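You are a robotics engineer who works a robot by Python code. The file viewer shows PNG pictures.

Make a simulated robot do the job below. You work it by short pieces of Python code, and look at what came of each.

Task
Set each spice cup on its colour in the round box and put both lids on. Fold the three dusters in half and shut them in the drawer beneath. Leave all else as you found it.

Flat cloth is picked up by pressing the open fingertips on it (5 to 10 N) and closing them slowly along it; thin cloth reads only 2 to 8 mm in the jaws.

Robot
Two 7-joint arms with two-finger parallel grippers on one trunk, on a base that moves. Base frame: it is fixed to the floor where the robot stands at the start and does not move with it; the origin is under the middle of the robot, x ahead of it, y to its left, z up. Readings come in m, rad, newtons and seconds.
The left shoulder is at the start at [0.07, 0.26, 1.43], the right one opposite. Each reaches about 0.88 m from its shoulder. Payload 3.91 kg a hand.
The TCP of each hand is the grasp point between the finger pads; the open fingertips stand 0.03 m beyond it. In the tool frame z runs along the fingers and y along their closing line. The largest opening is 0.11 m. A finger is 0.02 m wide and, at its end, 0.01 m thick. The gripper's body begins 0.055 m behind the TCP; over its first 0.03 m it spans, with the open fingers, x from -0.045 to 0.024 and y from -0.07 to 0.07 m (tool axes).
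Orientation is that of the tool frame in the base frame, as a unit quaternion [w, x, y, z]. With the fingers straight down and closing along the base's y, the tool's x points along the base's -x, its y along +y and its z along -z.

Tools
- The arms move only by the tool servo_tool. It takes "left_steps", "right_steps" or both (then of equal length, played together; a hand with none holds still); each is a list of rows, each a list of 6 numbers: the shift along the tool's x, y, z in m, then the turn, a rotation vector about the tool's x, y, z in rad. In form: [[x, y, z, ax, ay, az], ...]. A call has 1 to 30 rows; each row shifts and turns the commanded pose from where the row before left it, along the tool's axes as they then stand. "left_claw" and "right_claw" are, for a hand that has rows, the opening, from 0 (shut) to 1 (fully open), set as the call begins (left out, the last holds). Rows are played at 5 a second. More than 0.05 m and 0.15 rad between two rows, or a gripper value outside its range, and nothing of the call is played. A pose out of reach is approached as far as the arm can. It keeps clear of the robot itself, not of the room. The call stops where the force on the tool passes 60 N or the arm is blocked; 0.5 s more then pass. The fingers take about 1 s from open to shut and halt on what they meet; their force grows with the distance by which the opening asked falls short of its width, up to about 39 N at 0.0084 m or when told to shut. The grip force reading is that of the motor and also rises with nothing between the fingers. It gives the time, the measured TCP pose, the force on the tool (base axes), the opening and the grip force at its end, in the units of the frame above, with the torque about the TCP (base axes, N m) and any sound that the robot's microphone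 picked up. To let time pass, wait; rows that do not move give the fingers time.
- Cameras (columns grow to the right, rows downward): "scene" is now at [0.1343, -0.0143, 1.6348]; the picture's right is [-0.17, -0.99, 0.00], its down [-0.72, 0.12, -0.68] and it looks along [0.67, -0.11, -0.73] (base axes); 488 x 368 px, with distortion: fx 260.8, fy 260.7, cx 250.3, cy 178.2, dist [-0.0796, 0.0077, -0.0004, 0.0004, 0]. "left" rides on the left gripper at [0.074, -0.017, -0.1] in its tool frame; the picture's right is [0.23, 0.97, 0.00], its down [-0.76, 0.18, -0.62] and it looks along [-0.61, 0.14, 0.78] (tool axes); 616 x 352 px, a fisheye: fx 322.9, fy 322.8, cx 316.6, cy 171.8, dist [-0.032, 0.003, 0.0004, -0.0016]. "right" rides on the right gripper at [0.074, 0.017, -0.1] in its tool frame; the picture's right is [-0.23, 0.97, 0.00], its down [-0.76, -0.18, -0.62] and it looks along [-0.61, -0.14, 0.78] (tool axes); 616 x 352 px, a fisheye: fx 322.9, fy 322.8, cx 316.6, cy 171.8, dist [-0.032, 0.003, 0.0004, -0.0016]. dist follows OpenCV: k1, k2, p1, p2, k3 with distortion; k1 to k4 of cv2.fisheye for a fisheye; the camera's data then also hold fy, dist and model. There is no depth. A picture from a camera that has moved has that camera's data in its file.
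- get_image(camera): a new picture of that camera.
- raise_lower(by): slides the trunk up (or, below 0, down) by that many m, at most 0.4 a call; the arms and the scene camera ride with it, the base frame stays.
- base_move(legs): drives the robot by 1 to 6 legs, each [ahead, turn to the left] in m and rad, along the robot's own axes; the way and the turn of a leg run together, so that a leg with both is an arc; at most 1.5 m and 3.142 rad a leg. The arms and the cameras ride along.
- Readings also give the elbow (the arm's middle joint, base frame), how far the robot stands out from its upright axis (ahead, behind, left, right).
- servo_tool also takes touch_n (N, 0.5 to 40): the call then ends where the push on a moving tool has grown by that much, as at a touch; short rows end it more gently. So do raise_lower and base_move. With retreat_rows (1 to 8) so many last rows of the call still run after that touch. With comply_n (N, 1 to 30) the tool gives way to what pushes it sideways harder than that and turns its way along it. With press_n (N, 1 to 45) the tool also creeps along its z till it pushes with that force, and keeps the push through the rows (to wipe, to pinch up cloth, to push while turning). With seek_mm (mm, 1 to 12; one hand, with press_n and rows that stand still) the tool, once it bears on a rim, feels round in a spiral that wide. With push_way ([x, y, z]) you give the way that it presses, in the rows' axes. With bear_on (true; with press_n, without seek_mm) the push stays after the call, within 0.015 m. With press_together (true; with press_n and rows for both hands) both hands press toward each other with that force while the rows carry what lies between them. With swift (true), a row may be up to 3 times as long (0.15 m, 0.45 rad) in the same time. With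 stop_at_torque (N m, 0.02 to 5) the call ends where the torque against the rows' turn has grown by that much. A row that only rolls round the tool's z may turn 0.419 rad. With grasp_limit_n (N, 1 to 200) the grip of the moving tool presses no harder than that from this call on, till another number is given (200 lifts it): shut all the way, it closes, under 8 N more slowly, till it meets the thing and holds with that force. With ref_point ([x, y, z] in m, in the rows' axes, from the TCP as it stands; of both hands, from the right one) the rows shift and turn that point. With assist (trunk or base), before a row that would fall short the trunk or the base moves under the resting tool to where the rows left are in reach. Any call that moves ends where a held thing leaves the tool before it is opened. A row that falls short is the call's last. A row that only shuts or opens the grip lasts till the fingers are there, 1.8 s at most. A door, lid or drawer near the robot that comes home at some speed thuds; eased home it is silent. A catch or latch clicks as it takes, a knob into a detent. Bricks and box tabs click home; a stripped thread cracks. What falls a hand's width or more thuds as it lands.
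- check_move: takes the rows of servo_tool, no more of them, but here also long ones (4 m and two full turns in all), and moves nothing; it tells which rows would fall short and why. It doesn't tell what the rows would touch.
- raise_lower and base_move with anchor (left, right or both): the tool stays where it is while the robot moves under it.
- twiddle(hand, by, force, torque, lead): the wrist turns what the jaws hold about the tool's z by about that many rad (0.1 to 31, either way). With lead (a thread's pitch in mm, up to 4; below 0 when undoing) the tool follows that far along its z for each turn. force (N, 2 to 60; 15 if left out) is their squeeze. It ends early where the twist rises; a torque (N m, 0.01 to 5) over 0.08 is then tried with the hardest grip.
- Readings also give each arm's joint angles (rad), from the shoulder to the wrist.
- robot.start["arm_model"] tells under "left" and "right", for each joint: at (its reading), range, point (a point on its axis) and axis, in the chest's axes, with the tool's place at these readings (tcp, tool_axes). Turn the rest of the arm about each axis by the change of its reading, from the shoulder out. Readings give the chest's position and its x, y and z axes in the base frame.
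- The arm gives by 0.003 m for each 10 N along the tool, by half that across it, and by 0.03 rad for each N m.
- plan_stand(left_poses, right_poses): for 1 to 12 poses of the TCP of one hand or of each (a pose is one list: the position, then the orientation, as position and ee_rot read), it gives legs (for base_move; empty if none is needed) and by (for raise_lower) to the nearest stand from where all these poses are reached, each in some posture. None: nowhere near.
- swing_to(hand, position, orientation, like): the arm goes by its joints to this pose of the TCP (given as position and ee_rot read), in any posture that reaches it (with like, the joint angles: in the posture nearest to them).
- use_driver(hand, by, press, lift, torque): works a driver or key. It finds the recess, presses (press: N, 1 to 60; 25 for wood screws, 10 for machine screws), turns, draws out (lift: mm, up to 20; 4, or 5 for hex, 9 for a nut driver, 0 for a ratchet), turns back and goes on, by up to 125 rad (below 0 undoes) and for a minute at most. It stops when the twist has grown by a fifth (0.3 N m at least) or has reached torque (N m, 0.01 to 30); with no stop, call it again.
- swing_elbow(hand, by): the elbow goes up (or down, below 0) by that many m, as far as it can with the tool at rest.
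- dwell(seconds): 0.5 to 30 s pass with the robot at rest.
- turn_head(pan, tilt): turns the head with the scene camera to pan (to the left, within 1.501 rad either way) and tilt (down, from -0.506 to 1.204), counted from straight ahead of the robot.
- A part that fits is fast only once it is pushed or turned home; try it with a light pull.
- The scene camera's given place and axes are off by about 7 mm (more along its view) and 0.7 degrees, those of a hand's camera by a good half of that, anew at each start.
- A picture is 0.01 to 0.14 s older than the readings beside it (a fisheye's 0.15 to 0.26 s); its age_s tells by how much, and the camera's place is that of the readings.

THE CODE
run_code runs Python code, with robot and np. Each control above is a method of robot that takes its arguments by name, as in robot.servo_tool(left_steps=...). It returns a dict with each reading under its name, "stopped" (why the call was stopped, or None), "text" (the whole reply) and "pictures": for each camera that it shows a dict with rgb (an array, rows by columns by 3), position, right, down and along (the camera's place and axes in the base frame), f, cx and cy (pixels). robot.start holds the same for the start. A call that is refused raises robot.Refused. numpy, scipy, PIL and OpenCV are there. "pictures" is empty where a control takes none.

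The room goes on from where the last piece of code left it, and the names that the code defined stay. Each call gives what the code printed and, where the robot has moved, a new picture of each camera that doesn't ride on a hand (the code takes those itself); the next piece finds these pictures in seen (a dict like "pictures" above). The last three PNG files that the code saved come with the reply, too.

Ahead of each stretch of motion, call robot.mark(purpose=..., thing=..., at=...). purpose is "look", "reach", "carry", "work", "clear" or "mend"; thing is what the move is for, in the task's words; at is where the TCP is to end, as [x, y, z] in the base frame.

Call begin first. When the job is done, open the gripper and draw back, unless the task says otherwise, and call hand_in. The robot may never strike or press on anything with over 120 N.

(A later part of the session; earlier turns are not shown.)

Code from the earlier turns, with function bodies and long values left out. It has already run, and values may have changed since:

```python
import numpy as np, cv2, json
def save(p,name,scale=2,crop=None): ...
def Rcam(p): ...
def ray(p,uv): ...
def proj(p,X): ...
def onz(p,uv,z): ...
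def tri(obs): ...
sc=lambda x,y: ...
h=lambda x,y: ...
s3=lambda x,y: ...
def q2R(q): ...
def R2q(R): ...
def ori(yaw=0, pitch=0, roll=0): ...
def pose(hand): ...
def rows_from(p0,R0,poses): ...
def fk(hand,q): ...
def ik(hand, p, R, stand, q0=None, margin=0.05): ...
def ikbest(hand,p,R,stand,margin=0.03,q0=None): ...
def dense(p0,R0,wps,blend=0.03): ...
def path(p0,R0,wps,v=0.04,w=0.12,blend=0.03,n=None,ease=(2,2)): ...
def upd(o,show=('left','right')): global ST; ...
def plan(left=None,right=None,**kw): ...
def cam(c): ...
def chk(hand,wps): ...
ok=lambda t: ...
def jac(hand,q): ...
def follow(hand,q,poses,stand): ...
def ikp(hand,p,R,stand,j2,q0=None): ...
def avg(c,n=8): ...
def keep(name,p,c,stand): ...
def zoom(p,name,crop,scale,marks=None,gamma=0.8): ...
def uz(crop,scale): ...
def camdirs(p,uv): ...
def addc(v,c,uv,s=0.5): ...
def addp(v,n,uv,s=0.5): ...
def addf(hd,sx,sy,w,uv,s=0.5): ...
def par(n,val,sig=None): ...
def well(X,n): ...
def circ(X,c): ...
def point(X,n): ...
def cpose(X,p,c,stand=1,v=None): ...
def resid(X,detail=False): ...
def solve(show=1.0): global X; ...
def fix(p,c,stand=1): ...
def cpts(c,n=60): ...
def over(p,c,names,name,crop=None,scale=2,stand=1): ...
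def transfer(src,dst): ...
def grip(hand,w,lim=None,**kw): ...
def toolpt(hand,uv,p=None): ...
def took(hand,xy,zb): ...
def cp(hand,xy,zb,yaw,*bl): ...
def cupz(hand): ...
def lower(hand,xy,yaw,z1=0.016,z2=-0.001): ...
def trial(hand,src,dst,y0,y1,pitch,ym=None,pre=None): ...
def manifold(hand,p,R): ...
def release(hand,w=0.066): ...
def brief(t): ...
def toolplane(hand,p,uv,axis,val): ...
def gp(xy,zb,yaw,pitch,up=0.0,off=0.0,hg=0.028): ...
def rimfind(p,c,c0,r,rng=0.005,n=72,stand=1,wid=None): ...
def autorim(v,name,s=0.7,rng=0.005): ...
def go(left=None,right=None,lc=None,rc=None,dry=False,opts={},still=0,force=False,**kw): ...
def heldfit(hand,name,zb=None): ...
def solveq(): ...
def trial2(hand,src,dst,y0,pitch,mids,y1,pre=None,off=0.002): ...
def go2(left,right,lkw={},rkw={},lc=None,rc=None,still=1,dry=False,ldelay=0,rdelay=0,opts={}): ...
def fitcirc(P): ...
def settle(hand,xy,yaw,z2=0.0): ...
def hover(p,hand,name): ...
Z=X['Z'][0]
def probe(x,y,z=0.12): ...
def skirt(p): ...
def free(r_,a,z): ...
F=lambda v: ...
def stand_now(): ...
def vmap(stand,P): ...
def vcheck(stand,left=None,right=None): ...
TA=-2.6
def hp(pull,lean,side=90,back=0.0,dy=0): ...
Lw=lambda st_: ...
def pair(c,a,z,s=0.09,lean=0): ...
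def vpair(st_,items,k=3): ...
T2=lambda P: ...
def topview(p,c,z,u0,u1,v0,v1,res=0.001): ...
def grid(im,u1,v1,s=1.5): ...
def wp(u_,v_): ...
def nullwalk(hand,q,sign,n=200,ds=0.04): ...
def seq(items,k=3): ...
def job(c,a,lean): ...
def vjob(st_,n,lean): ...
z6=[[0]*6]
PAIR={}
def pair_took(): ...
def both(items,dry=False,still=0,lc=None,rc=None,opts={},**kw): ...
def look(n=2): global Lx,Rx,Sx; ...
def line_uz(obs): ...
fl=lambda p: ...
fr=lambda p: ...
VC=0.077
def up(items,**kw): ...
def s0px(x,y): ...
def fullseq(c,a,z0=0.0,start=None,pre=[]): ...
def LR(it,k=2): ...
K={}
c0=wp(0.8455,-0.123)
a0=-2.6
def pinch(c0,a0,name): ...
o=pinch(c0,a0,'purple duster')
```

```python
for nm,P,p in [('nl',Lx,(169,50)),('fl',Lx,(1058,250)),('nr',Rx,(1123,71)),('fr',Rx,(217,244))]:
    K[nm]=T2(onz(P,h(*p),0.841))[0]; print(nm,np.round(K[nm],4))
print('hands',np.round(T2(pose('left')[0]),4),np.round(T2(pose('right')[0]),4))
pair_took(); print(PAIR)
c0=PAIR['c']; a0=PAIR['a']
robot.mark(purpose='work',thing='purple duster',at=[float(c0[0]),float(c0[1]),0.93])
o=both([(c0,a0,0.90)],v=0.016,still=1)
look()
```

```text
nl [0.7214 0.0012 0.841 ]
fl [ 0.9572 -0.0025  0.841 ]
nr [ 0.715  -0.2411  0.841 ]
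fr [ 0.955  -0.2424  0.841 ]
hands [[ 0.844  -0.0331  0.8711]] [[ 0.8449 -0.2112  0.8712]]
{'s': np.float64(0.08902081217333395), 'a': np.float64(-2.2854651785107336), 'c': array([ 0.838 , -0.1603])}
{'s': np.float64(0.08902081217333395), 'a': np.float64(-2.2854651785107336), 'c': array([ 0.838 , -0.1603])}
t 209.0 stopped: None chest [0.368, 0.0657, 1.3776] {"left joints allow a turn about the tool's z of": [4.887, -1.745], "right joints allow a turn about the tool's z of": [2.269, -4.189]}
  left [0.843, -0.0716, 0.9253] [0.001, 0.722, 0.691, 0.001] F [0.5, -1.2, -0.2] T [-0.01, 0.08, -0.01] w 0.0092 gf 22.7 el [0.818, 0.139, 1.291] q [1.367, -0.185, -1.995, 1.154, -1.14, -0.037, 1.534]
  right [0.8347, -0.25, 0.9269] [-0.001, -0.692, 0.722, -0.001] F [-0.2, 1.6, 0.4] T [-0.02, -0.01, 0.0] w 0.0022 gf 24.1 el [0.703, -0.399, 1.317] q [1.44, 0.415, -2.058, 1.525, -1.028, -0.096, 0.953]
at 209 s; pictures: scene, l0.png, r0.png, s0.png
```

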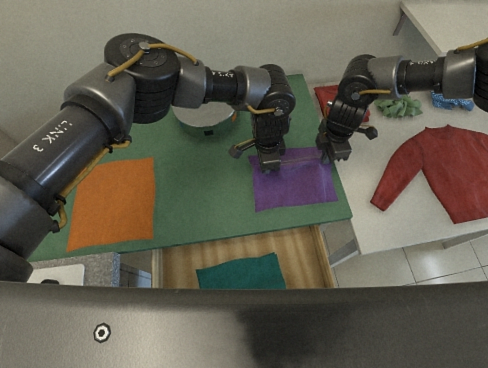

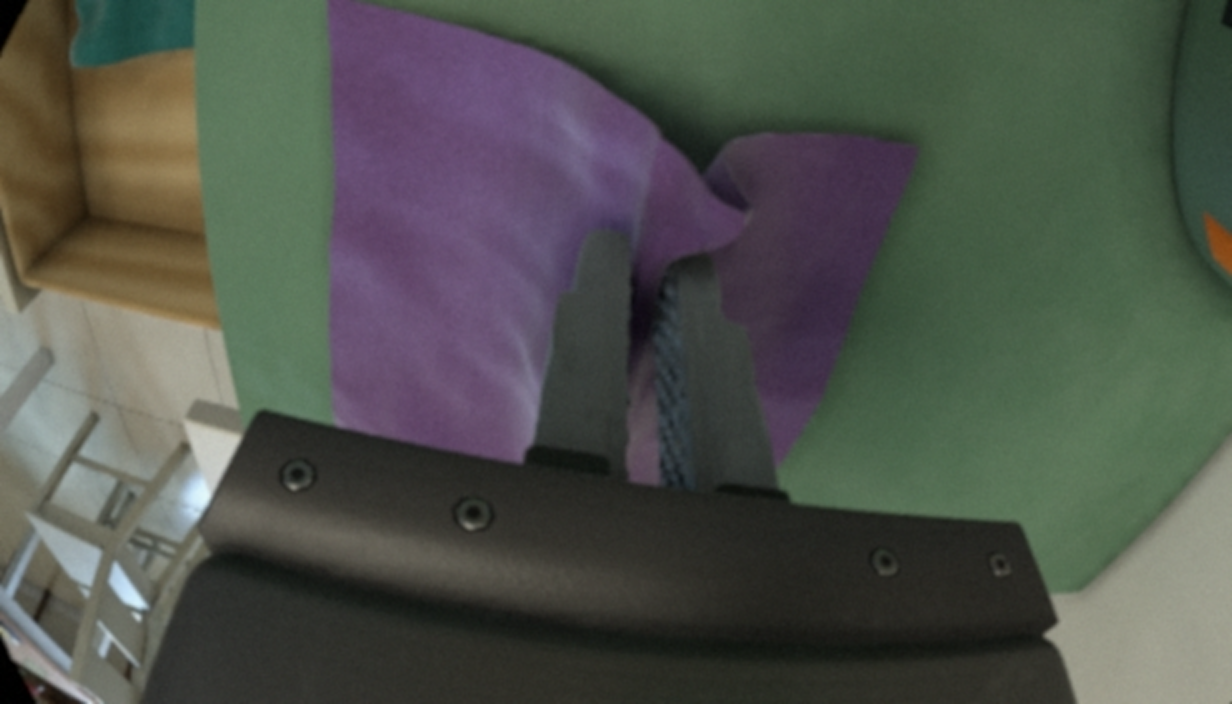

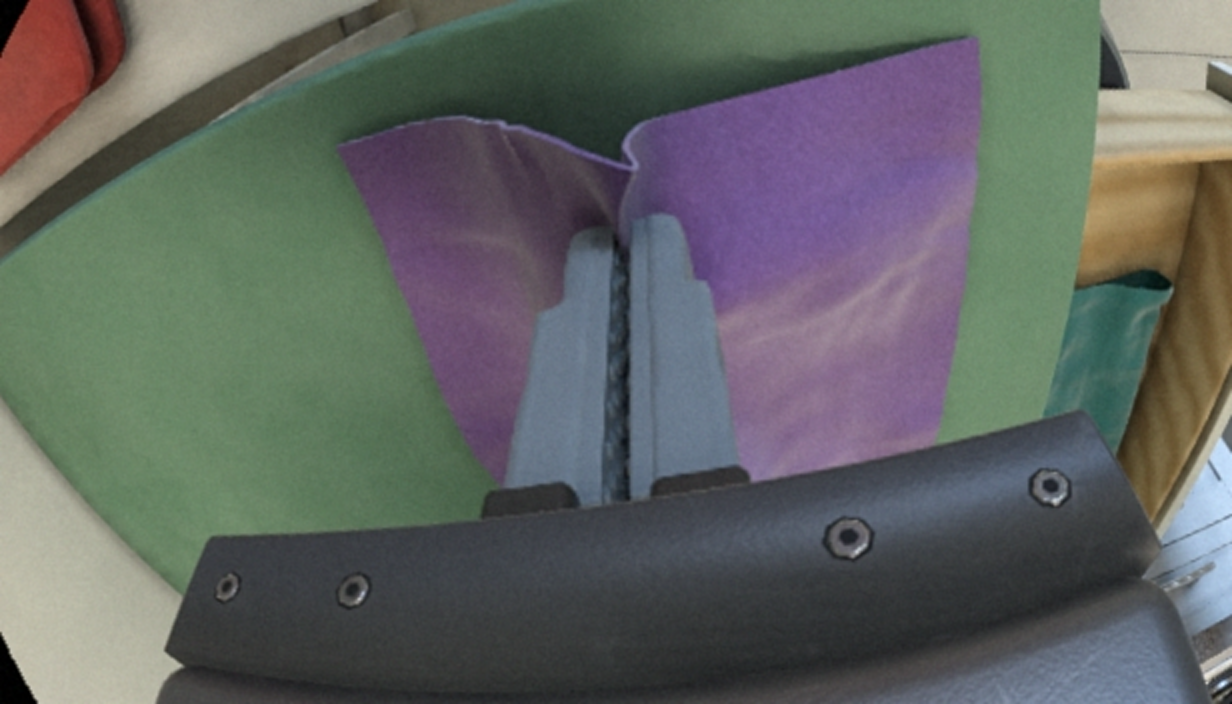

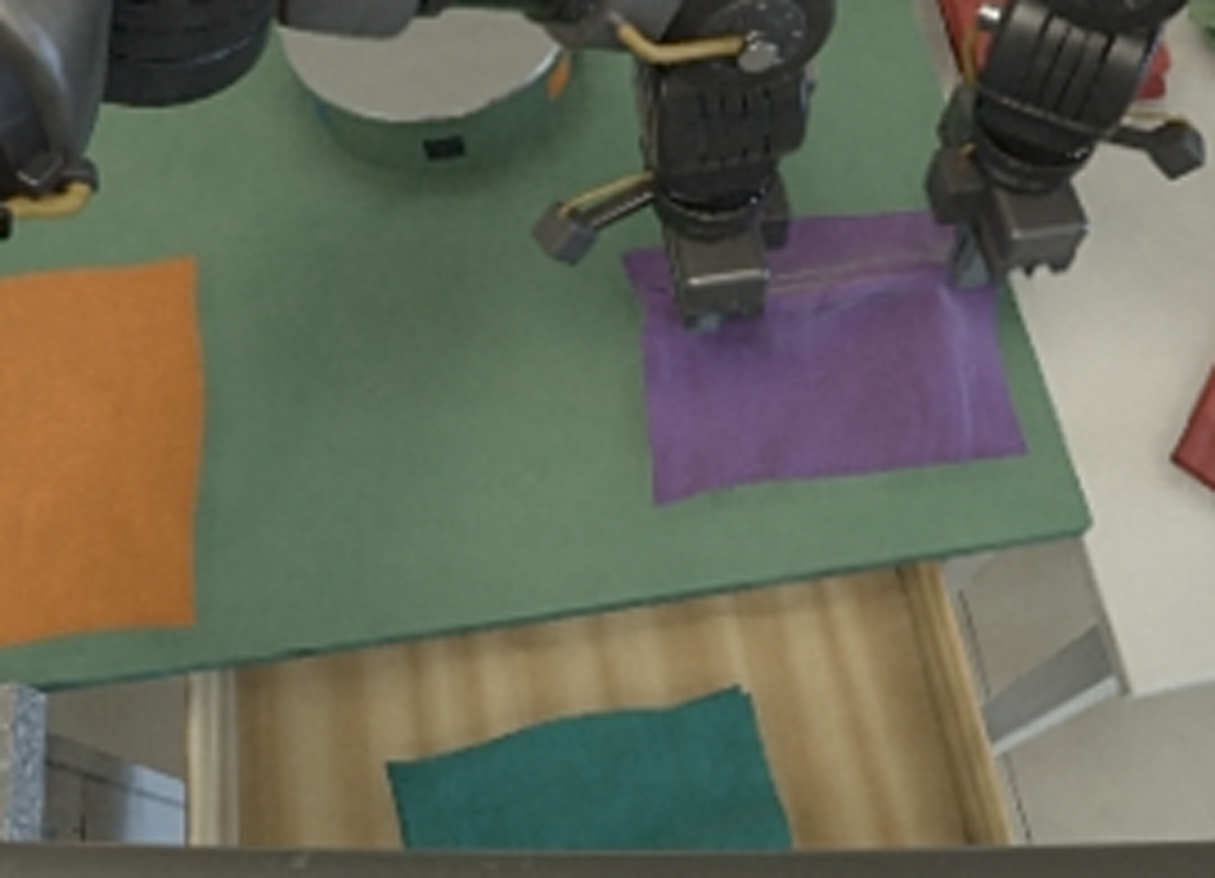

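```python
robot.mark(purpose='carry',thing='purple duster',at=[float(wp(0.666,VC)[0]),float(wp(0.666,VC)[1]),0.90])
items=[(c0+np.array([-0.02,0.0]),a0,0.978,0,0.03),(wp(0.70,0.0),TA,0.982,0,0.05),(wp(0.64,VC),TA,0.975,0,0.025),(wp(0.645,VC),TA,0.92,0,0.02),(wp(0.667,VC),TA,0.872)]
both(items,v=0.026,dry=True)
o=both(items,v=0.026,still=2)
look()
```

```text
20 rows; every row is in reach
t 213.6 stopped: None chest [0.3679, 0.0661, 1.3773] {"left joints allow a turn about the tool's z of": [5.061, -0.873], "right joints allow a turn about the tool's z of": [1.222, -4.887]}
  left [0.6731, 0.1359, 0.9031] [-0.001, 0.722, 0.692, -0.001] F [0.0, -0.7, 0.0] T [-0.06, 0.01, 0.0] w 0.0092 gf 22.5 el [0.844, 0.2841, 1.245] q [1.257, 0.199, -2.138, 2.152, -1.194, -0.597, 2.087]
    {'left_mean force': [0.25, -0.87, -0.02]}
  right [0.6654, -0.0418, 0.9012] [-0.001, -0.692, 0.722, -0.001] F [-0.1, 1.3, 0.7] T [0.0, -0.01, 0.0] w 0.0022 gf 23.7 el [0.743, -0.243, 1.262] q [1.304, -0.019, -2.124, 1.932, -1.143, -0.438, 1.772]
    {'right_mean force': [0.1, 1.49, 0.39]}
at 214 s; pictures: scene, l0.png, r0.png, s0.png
```

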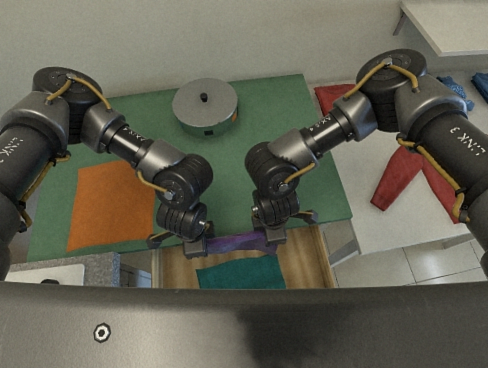

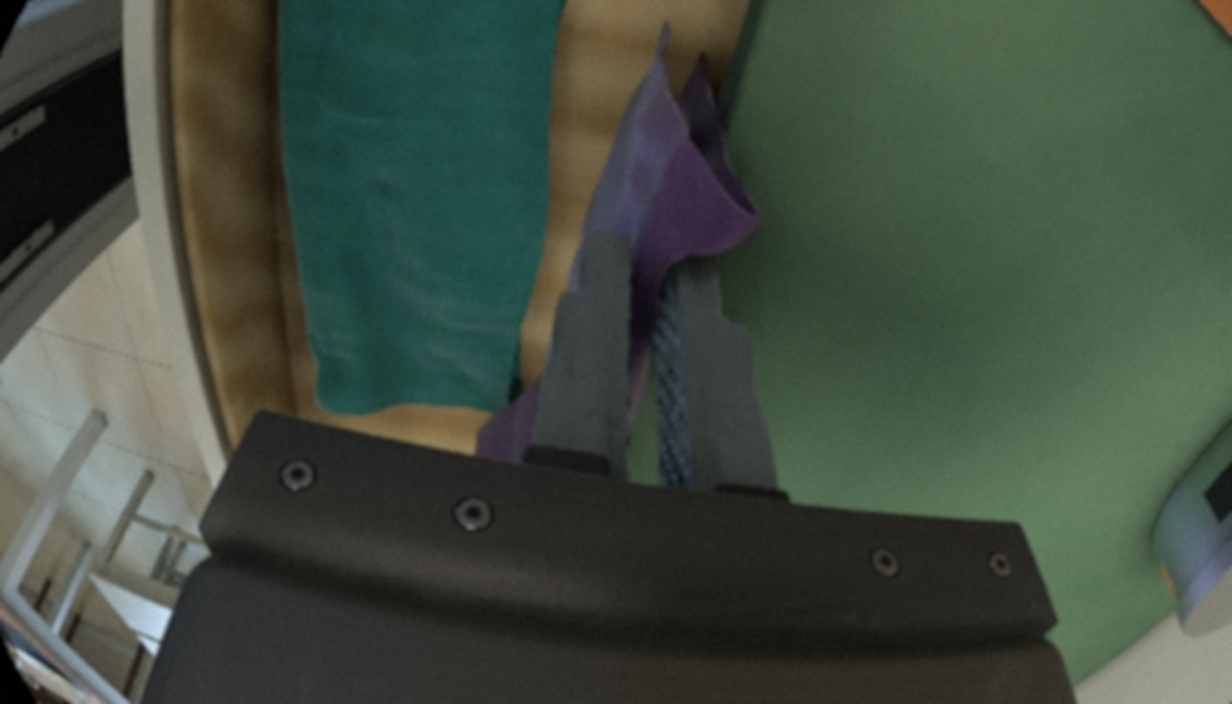

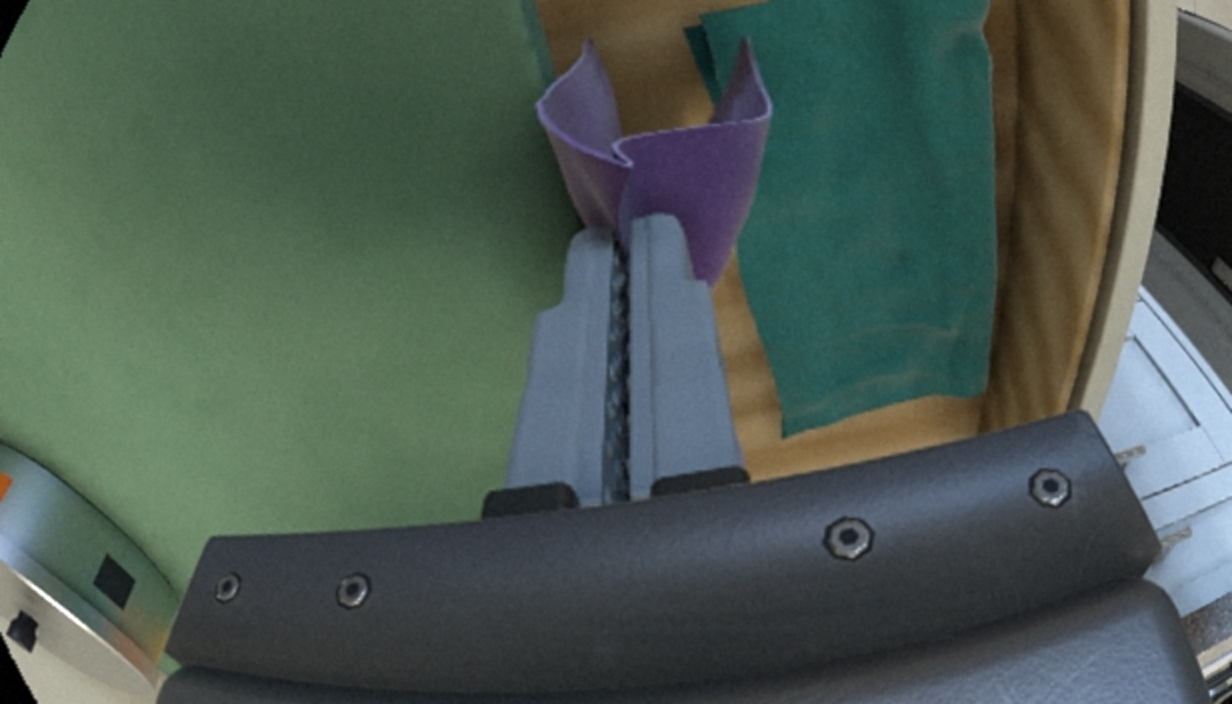

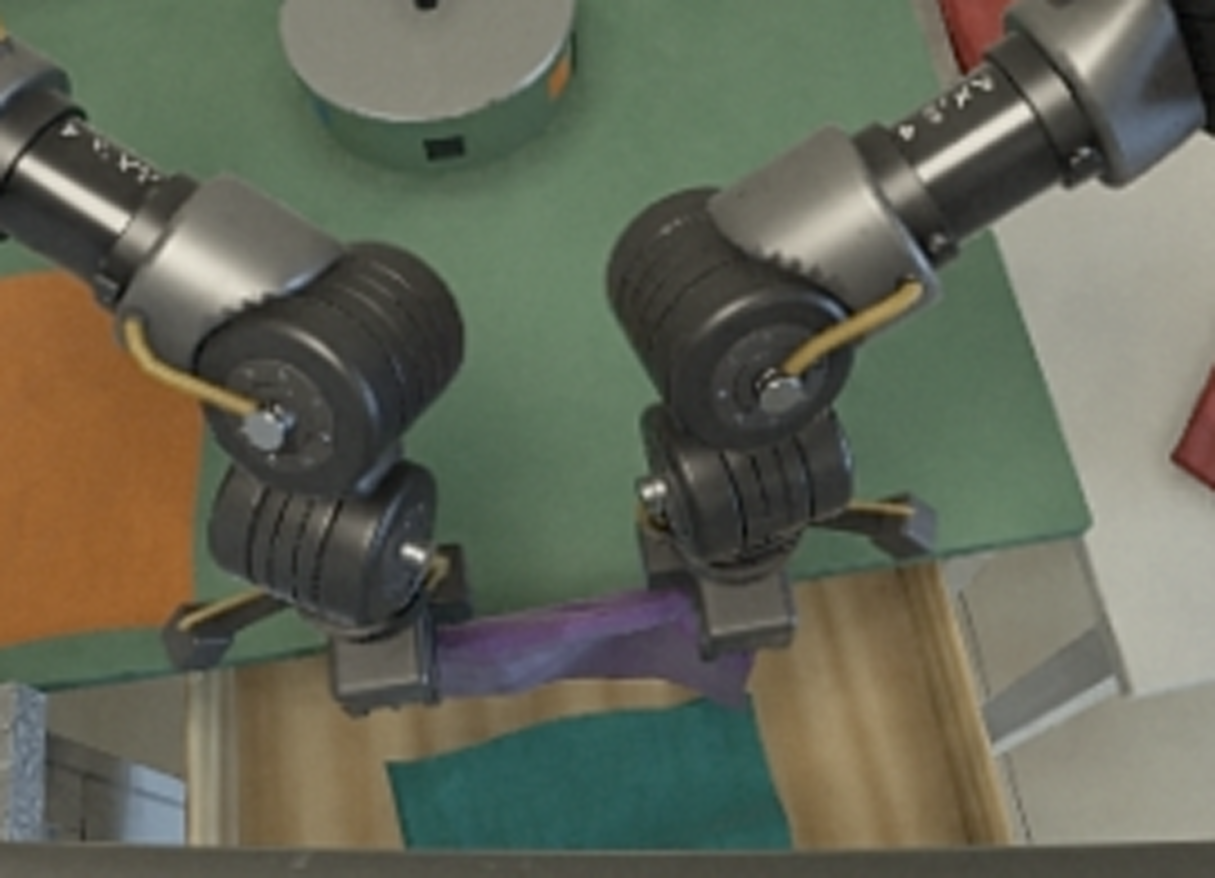

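```python
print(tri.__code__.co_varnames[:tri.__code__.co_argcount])
for z in (0.74,0.75,0.76):
    print(z,'R',np.round(T2(onz(Rx,h(747,37),z)),4),'S',np.round(T2(onz(Sx,s0px(741,712),z)),4),'Rfar',np.round(T2(onz(Rx,h(589,39),z)),4),'Lnear',np.round(T2(onz(Lx,h(665,22),z)),4),'Lfar',np.round(T2(onz(Lx,h(703,52),z)),4))
print('teal ends',np.round(T2(onz(Rx,h(702,15),0.728)),4),np.round(T2(onz(Rx,h(684,29),0.728)),4),np.round(T2(onz(Rx,h(782,437),0.728)),4), np.round(T2(onz(Sx,s0px(741,685),0.728)),4))
print('edge',np.round(T2(onz(Rx,h(525,10),0.8398)),4),np.round(T2(onz(Lx,h(765,5),0.8398)),4))
print('wall',np.round(T2(onz(Rx,h(1018,60),0.725)),4),np.round(T2(onz(Lx,h(275,60),0.725)),4))
```

```text
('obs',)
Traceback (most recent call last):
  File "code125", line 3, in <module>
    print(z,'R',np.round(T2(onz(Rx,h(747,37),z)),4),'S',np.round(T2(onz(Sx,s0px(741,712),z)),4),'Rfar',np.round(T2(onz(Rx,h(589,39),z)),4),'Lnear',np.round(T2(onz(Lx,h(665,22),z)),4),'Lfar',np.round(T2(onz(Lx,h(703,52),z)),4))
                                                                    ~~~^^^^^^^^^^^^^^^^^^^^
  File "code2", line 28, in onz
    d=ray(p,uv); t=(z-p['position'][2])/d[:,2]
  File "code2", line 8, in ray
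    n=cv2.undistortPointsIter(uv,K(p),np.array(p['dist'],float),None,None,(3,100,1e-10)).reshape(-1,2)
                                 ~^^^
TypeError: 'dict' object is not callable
at 214 s; pictures: none, as the robot has not moved
```

```python
def K(p): return np.array([[p['f'],0,p['cx']],[0,p.get('fy',p['f']),p['cy']],[0,0,1.0]])
for z in (0.74,0.75,0.76):
    print(z,'R',np.round(T2(onz(Rx,h(747,37),z)),4),'S',np.round(T2(onz(Sx,s0px(741,712),z)),4),'Rfar',np.round(T2(onz(Rx,h(589,39),z)),4),'Lnear',np.round(T2(onz(Lx,h(665,22),z)),4),'Lfar',np.round(T2(onz(Lx,h(703,52),z)),4))
print('teal ends',np.round(T2(onz(Rx,h(702,15),0.728)),4),np.round(T2(onz(Rx,h(684,29),0.728)),4),np.round(T2(onz(Rx,h(782,437),0.728)),4), np.round(T2(onz(Sx,s0px(741,685),0.728)),4))
print('edge',np.round(T2(onz(Rx,h(525,10),0.8398)),4),np.round(T2(onz(Lx,h(765,5),0.8398)),4))
print('wall',np.round(T2(onz(Rx,h(1018,60),0.725)),4),np.round(T2(onz(Lx,h(275,60),0.725)),4))
```

```text
0.74 R [[ 0.6174 -0.0272  0.74  ]] S [[ 0.6104 -0.0317  0.74  ]] Rfar [[ 0.6799 -0.0394  0.74  ]] Lnear [[0.6719 0.1987 0.74  ]] Lfar [[0.6902 0.19   0.74  ]]
0.75 R [[ 0.6186 -0.0294  0.75  ]] S [[ 0.6089 -0.0305  0.75  ]] Rfar [[ 0.6788 -0.0412  0.75  ]] Lnear [[0.6711 0.2002 0.75  ]] Lfar [[0.6886 0.1919 0.75  ]]
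0.76 R [[ 0.6199 -0.0316  0.76  ]] S [[ 0.6073 -0.0294  0.76  ]] Rfar [[ 0.6777 -0.043   0.76  ]] Lnear [[0.6702 0.2018 0.76  ]] Lfar [[0.6871 0.1938 0.76  ]]
teal ends [[ 0.6328 -0.0375  0.728 ]] [[ 0.6415 -0.0328  0.728 ]] [[0.6253 0.2202 0.728 ]] [[ 0.6306 -0.0368  0.728 ]]
edge [[ 0.6822 -0.0688  0.8398]] [[0.6866 0.2256 0.8398]]
wall [[0.4812 0.0001 0.725 ]] [[0.4937 0.1527 0.725 ]]
at 214 s; pictures: none, as the robot has not moved
```

```python
robot.mark(purpose='carry',thing='purple duster',at=[float(wp(0.522,VC)[0]),float(wp(0.522,VC)[1]),0.777])
o=both([(wp(0.689,VC),TA,0.864,0,0.005),(wp(0.686,VC),TA,0.852,0,0.005),(wp(0.644,VC),TA,0.847,0,0.012),(wp(0.575,VC),TA,0.779)],v=0.016,still=1)
look()
```

```text
t 216.8 stopped: None chest [0.3679, 0.0652, 1.3776] {"left joints allow a turn about the tool's z of": [5.061, -1.047], "right joints allow a turn about the tool's z of": [1.396, -4.887]}
  left [0.5815, 0.1392, 0.8085] [-0.001, 0.722, 0.692, -0.001] F [0.5, -0.7, 0.4] T [-0.02, 0.07, 0.0] w 0.0092 gf 22.4 el [0.779, 0.273, 1.136] q [0.927, 0.134, -2.213, 1.967, -1.141, -0.86, 2.014]
  right [0.5743, -0.0385, 0.8091] [0.0, -0.688, 0.725, 0.0] F [0.1, 1.3, 0.4] T [-0.04, 0.01, 0.01] w 0.0022 gf 23.2 el [0.692, -0.233, 1.158] q [1.002, -0.021, -2.229, 1.84, -1.098, -0.714, 1.731]
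at 217 s; pictures: scene, l0.png, r0.png, s0.png
```

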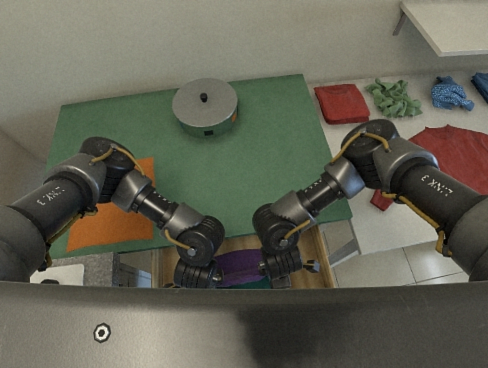

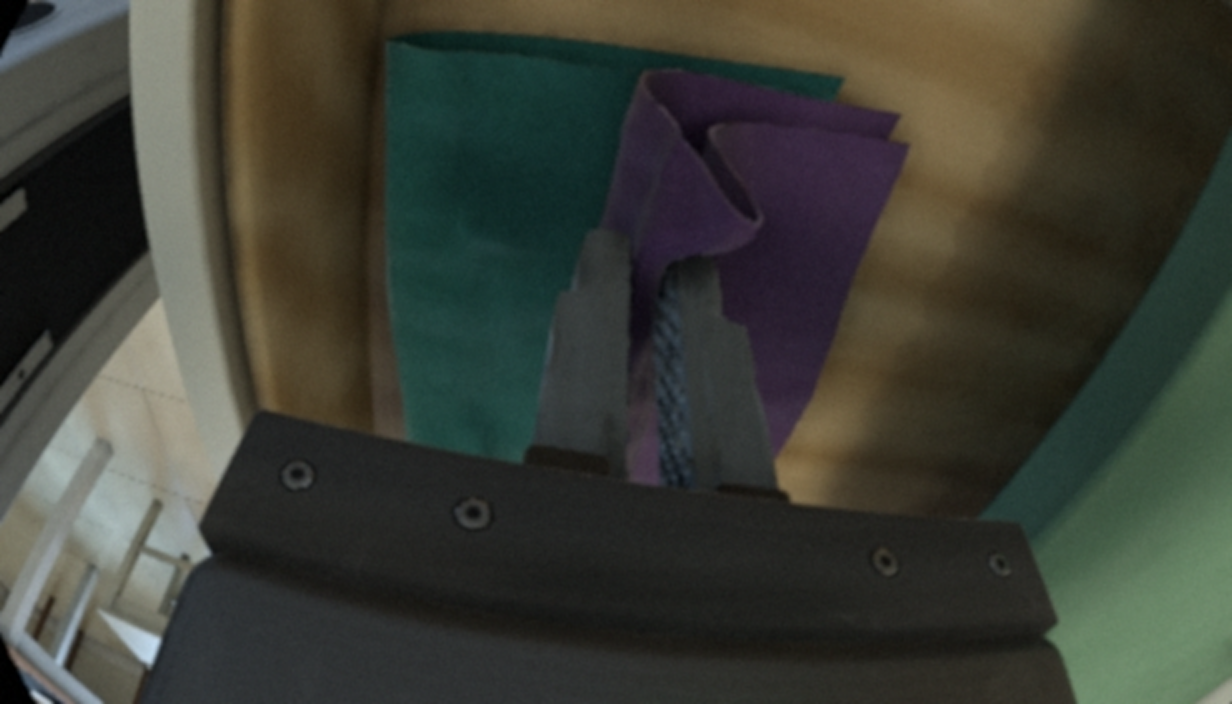

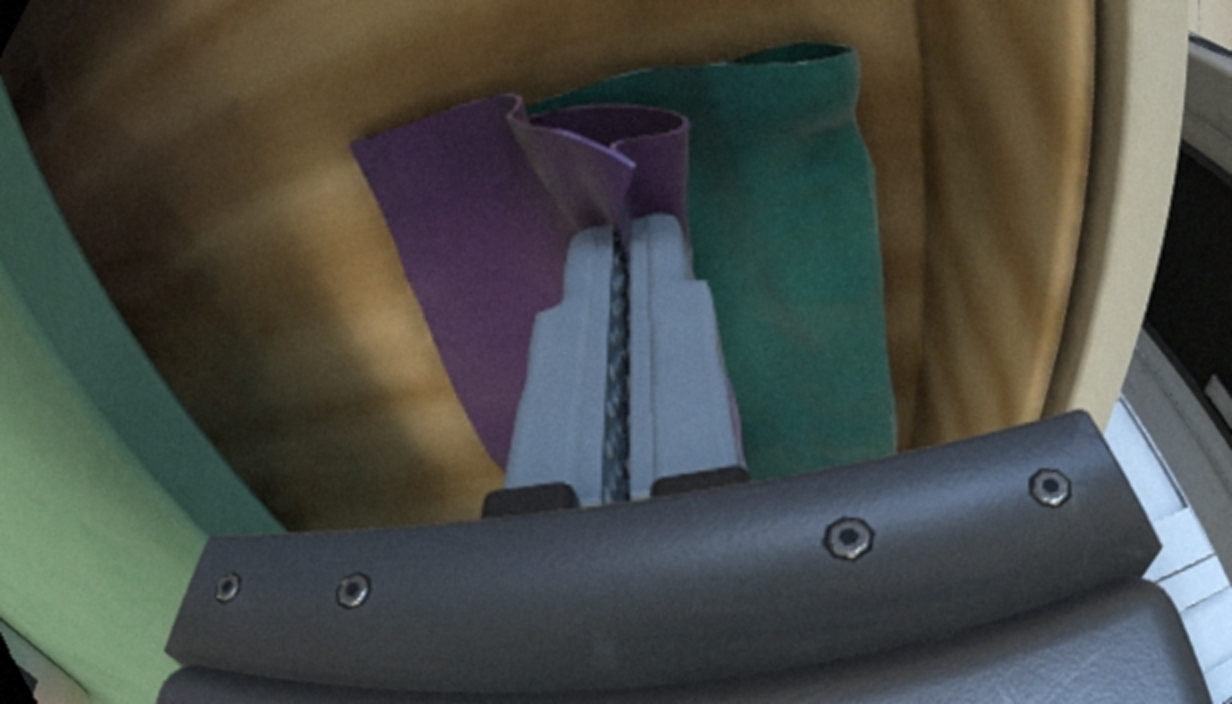

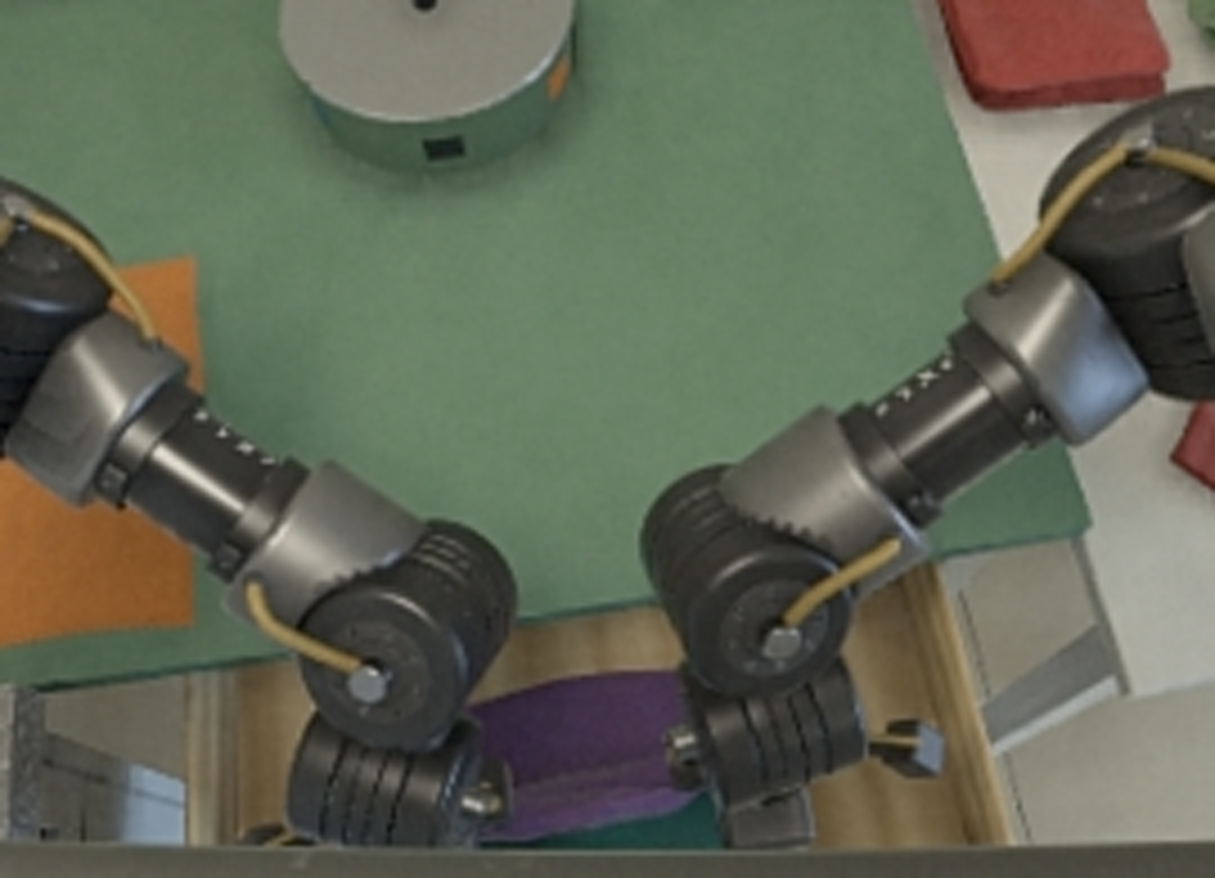

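```python
for nm,P,pts in [('L',Lx,[(900,114),(909,144)]),('R',Rx,[(350,144)])]:
    for p in pts:
        print(nm,p,np.round(T2(onz(P,h(*p),0.729)),4))
o=both([(wp(0.545,VC),TA,0.755),(wp(0.525,VC),TA,0.748)],v=0.018,blend=0.01,still=1)
look()
```

```text
L (900, 114) [[0.6493 0.2049 0.729 ]]
L (909, 144) [[0.6563 0.1966 0.729 ]]
R (350, 144) [[ 0.6605 -0.0451  0.729 ]]
t 218.4 stopped: None chest [0.3676, 0.0653, 1.3775] {"left joints allow a turn about the tool's z of": [5.061, -1.396], "right joints allow a turn about the tool's z of": [1.571, -4.887]}
  left [0.5326, 0.1424, 0.7786] [0.0, 0.722, 0.692, 0.0] F [0.8, -0.8, 0.4] T [-0.04, 0.11, 0.0] w 0.0092 gf 22.3 el [0.738, 0.279, 1.092] q [0.766, 0.129, -2.201, 1.888, -1.134, -0.979, 1.962]
  right [0.5238, -0.0359, 0.7781] [0.0, -0.692, 0.722, 0.001] F [-0.1, 1.3, 0.4] T [-0.01, -0.02, 0.01] w 0.0022 gf 23.9 el [0.645, -0.243, 1.105] q [0.813, 0.031, -2.176, 1.792, -1.136, -0.869, 1.646]
at 218 s; pictures: scene, l0.png, r0.png, s0.png
```

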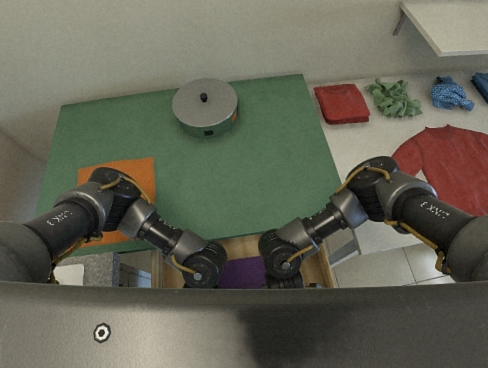

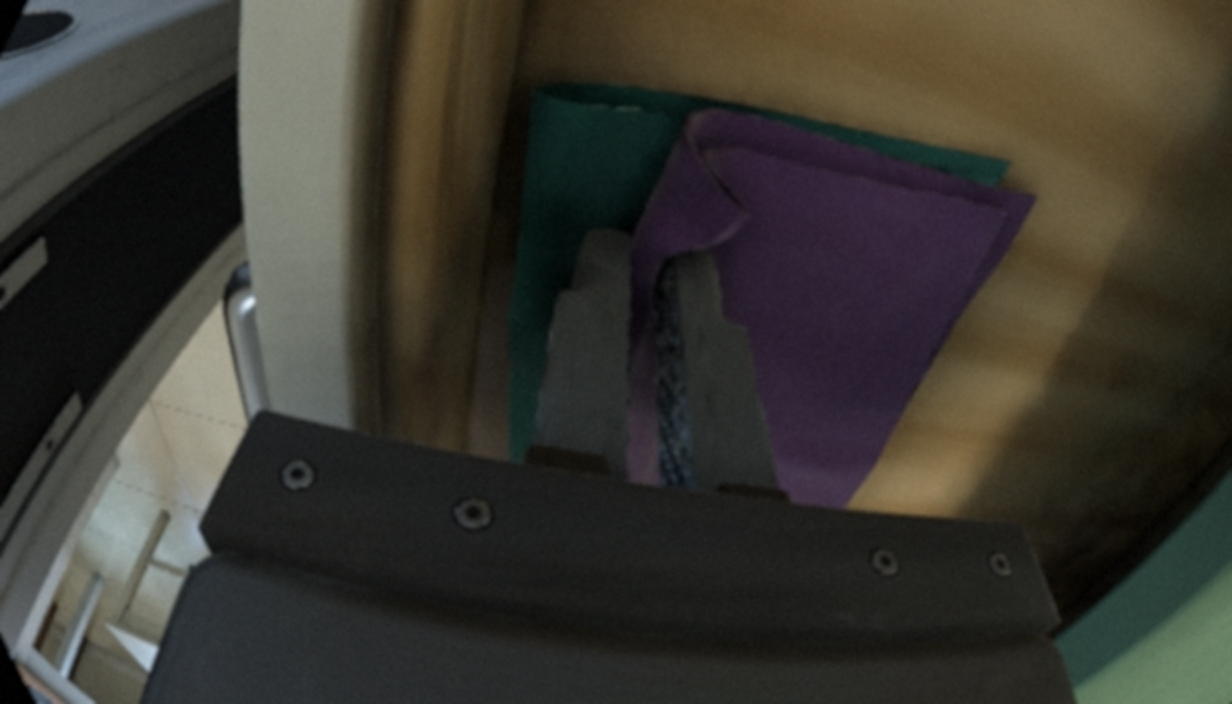

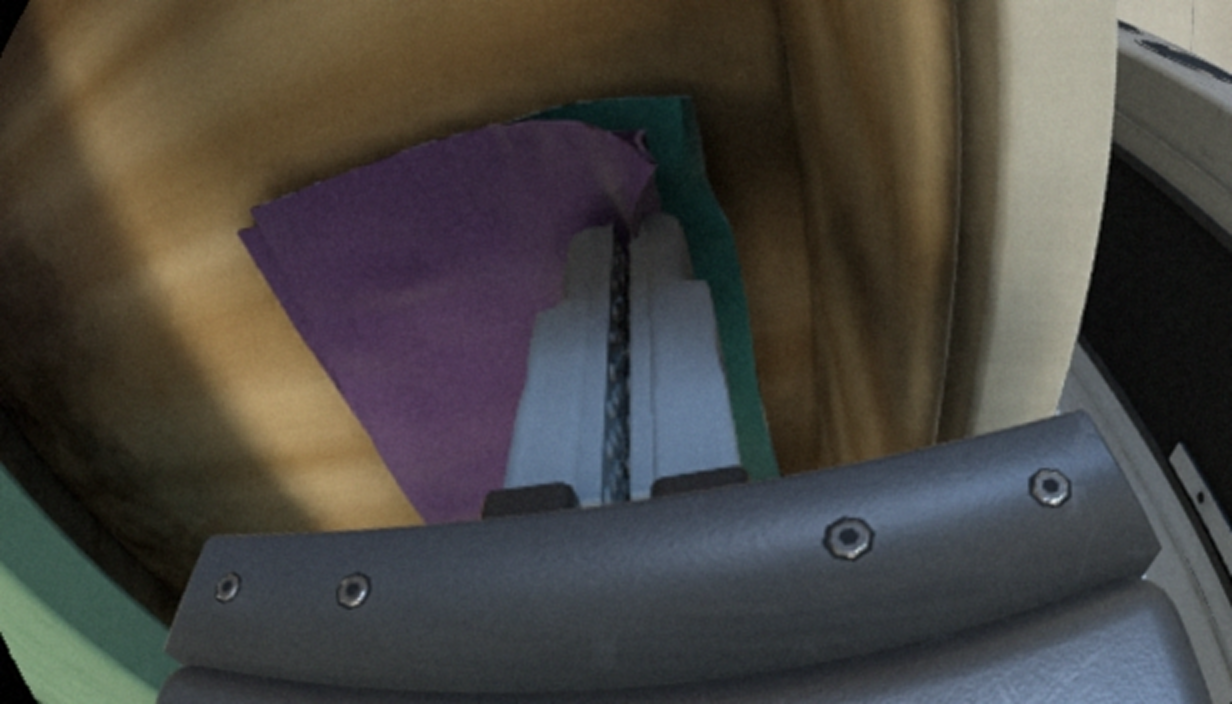

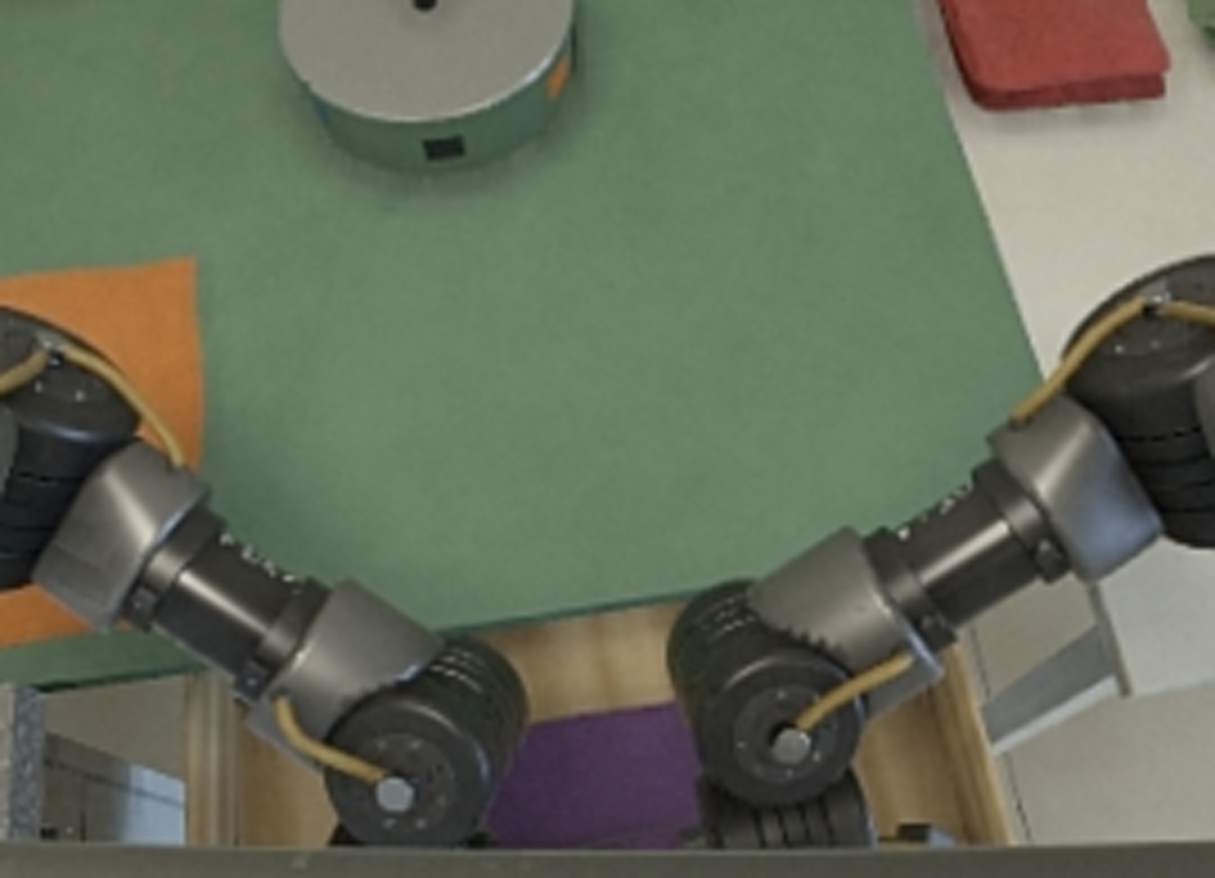

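```python
robot.mark(purpose='clear',thing='purple duster',at=[float(wp(0.62,VC)[0]),float(wp(0.62,VC)[1]),0.92])
o=robot.servo_tool(left_steps=z6*2,right_steps=z6*2,left_claw=0.022/0.11,right_claw=0.017/0.11); upd(o)
look()
```

```text
t 219.1 stopped: None chest [0.368, 0.0659, 1.3775] {"left joints allow a turn about the tool's z of": [5.061, -1.396], "right joints allow a turn about the tool's z of": [1.571, -4.887]}
  left [0.5327, 0.1428, 0.7784] [0.0, 0.722, 0.692, 0.0] F [0.5, 0.1, 0.4] T [-0.02, 0.06, 0.0] w 0.0222 gf 0.1 el [0.738, 0.279, 1.092] q [0.766, 0.129, -2.201, 1.888, -1.136, -0.979, 1.963]
    {'left_mean force': [0.46, -0.32, 0.44]}
  right [0.5239, -0.0358, 0.777] [0.0, -0.692, 0.722, 0.001] F [-0.1, 0.2, 0.5] T [-0.02, -0.02, 0.0] w 0.0172 gf 0.0 el [0.644, -0.243, 1.104] q [0.813, 0.033, -2.18, 1.791, -1.129, -0.869, 1.641]
    {'right_mean force': [-0.18, 0.66, 0.3]}
at 219 s; pictures: scene, l0.png, r0.png, s0.png
```

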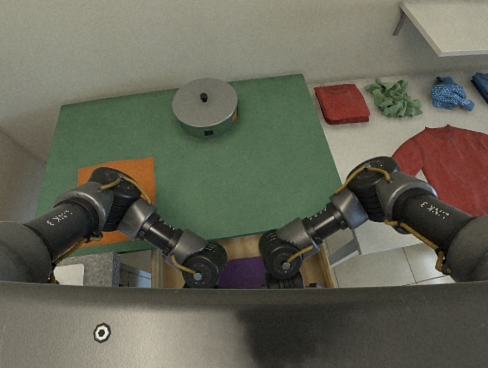

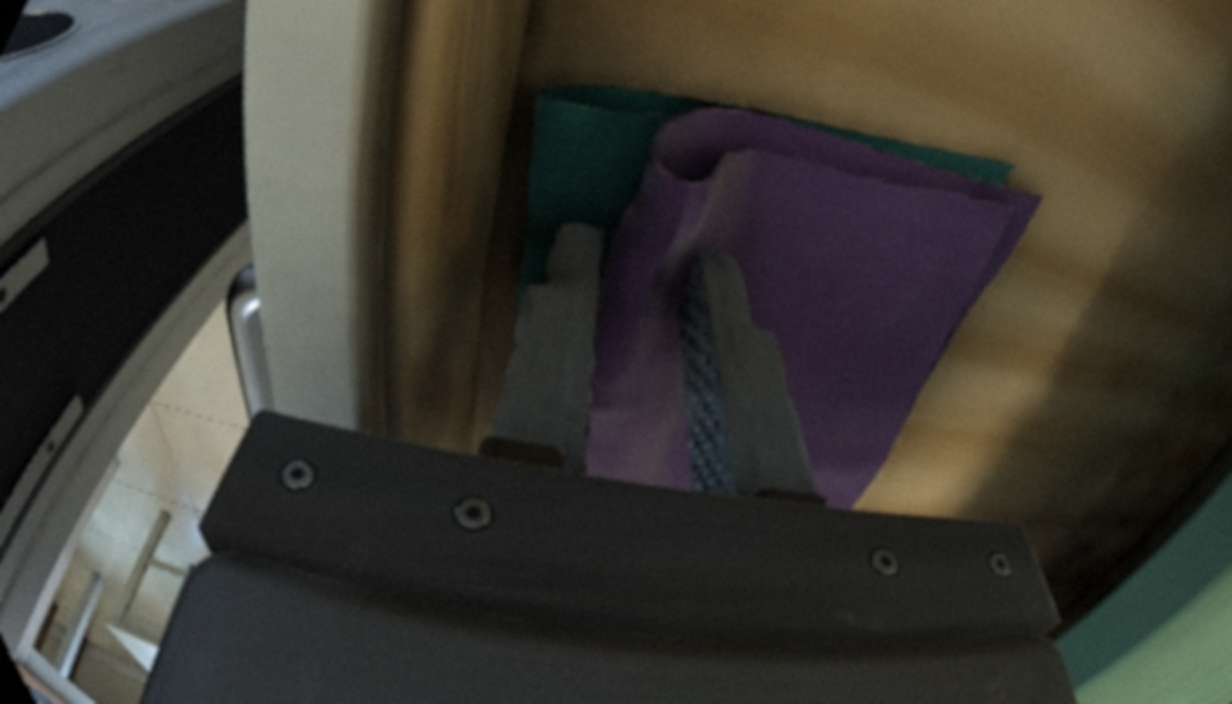

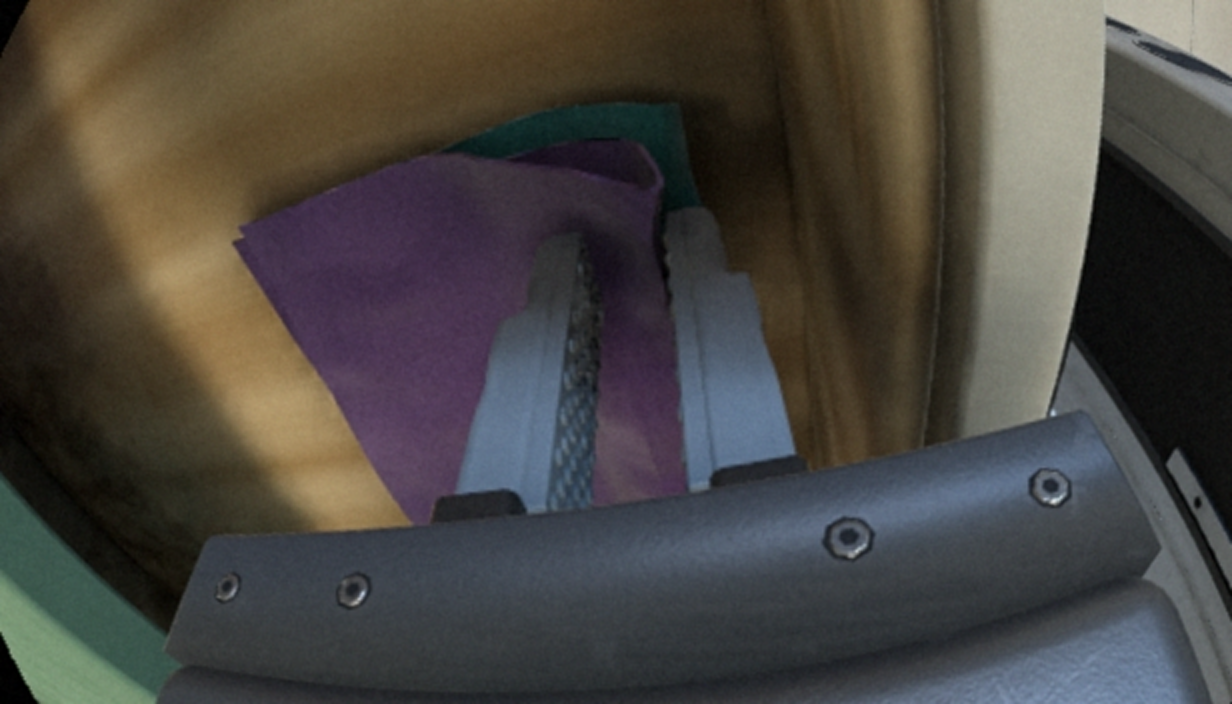

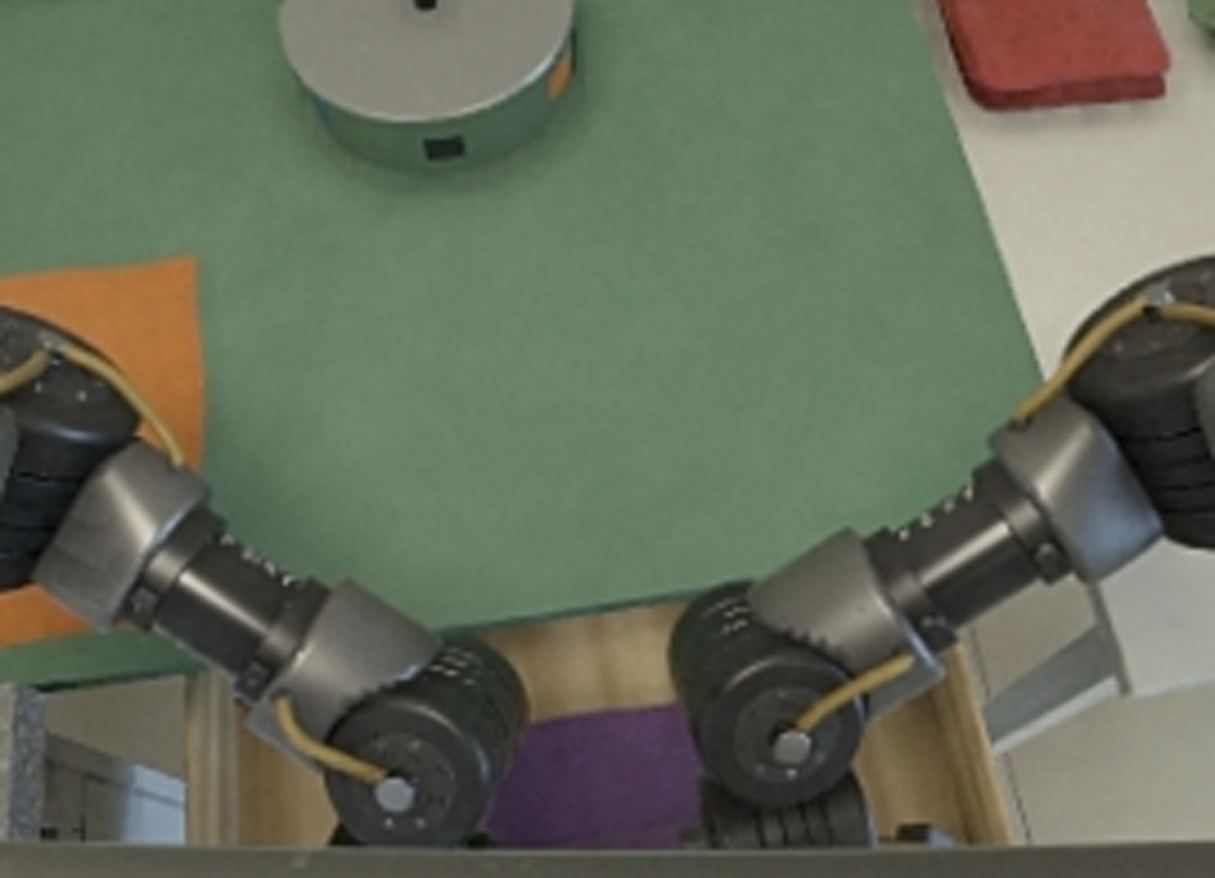

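```python
o=up([(wp(0.524,VC),TA,0.785,0.089,0.012),(wp(0.63,VC),TA,0.895,0.09)],v=0.025,still=1)
look()
c1=wp(0.847,0.430)
it=fullseq(c1,-2.6,pre=[(wp(0.79,0.16),TA,0.98,0)])
it=it[:5]+[(wp(0.66,VC),TA,0.975,0),(wp(0.688,VC),TA,0.858,0)]+it[7:]
L,R=LR(it); s=stand_now()
for hd in (0.1,0.17,0.24,0.31,0.38,0.45):
    print(hd,vcheck((s[0],s[1],hd,s[3]),L,R))
```

```text
t 221.7 stopped: None chest [0.3679, 0.0654, 1.3778] {"left joints allow a turn about the tool's z of": [5.236, -0.524], "right joints allow a turn about the tool's z of": [1.047, -5.061]}
  left [0.6353, 0.137, 0.9252] [-0.001, 0.725, 0.688, 0.002] F [0.4, 0.3, 0.2] T [-0.04, 0.05, 0.0] w 0.0222 gf 0.0 el [0.84, 0.239, 1.251] q [1.276, 0.08, -2.18, 2.292, -1.281, -0.632, 2.36]
  right [0.6281, -0.0417, 0.9257] [0.001, -0.692, 0.722, 0.0] F [-0.1, 0.2, 0.4] T [-0.02, -0.01, 0.0] w 0.0172 gf 0.1 el [0.745, -0.2331, 1.264] q [1.306, -0.045, -2.1, 2.094, -1.246, -0.485, 1.972]
0.1 right 1-7 the arm would meet the 0.09 (other posture)
0.17 right 1-6 the arm would meet the 0.062 (other posture)
0.24 right 1-10 joint 2 at its end (1  0.035 (other posture)
0.31 right 1-10 joint 2 at its end (1  0.007 (other posture)
0.38 right 10-11 joint 3, 4 at its end  0.053 (other posture)
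0.45 right 10-11 joint 3, 4 at its end  0.072 (other posture)
at 222 s; pictures: scene, l0.png, r0.png, s0.png
```

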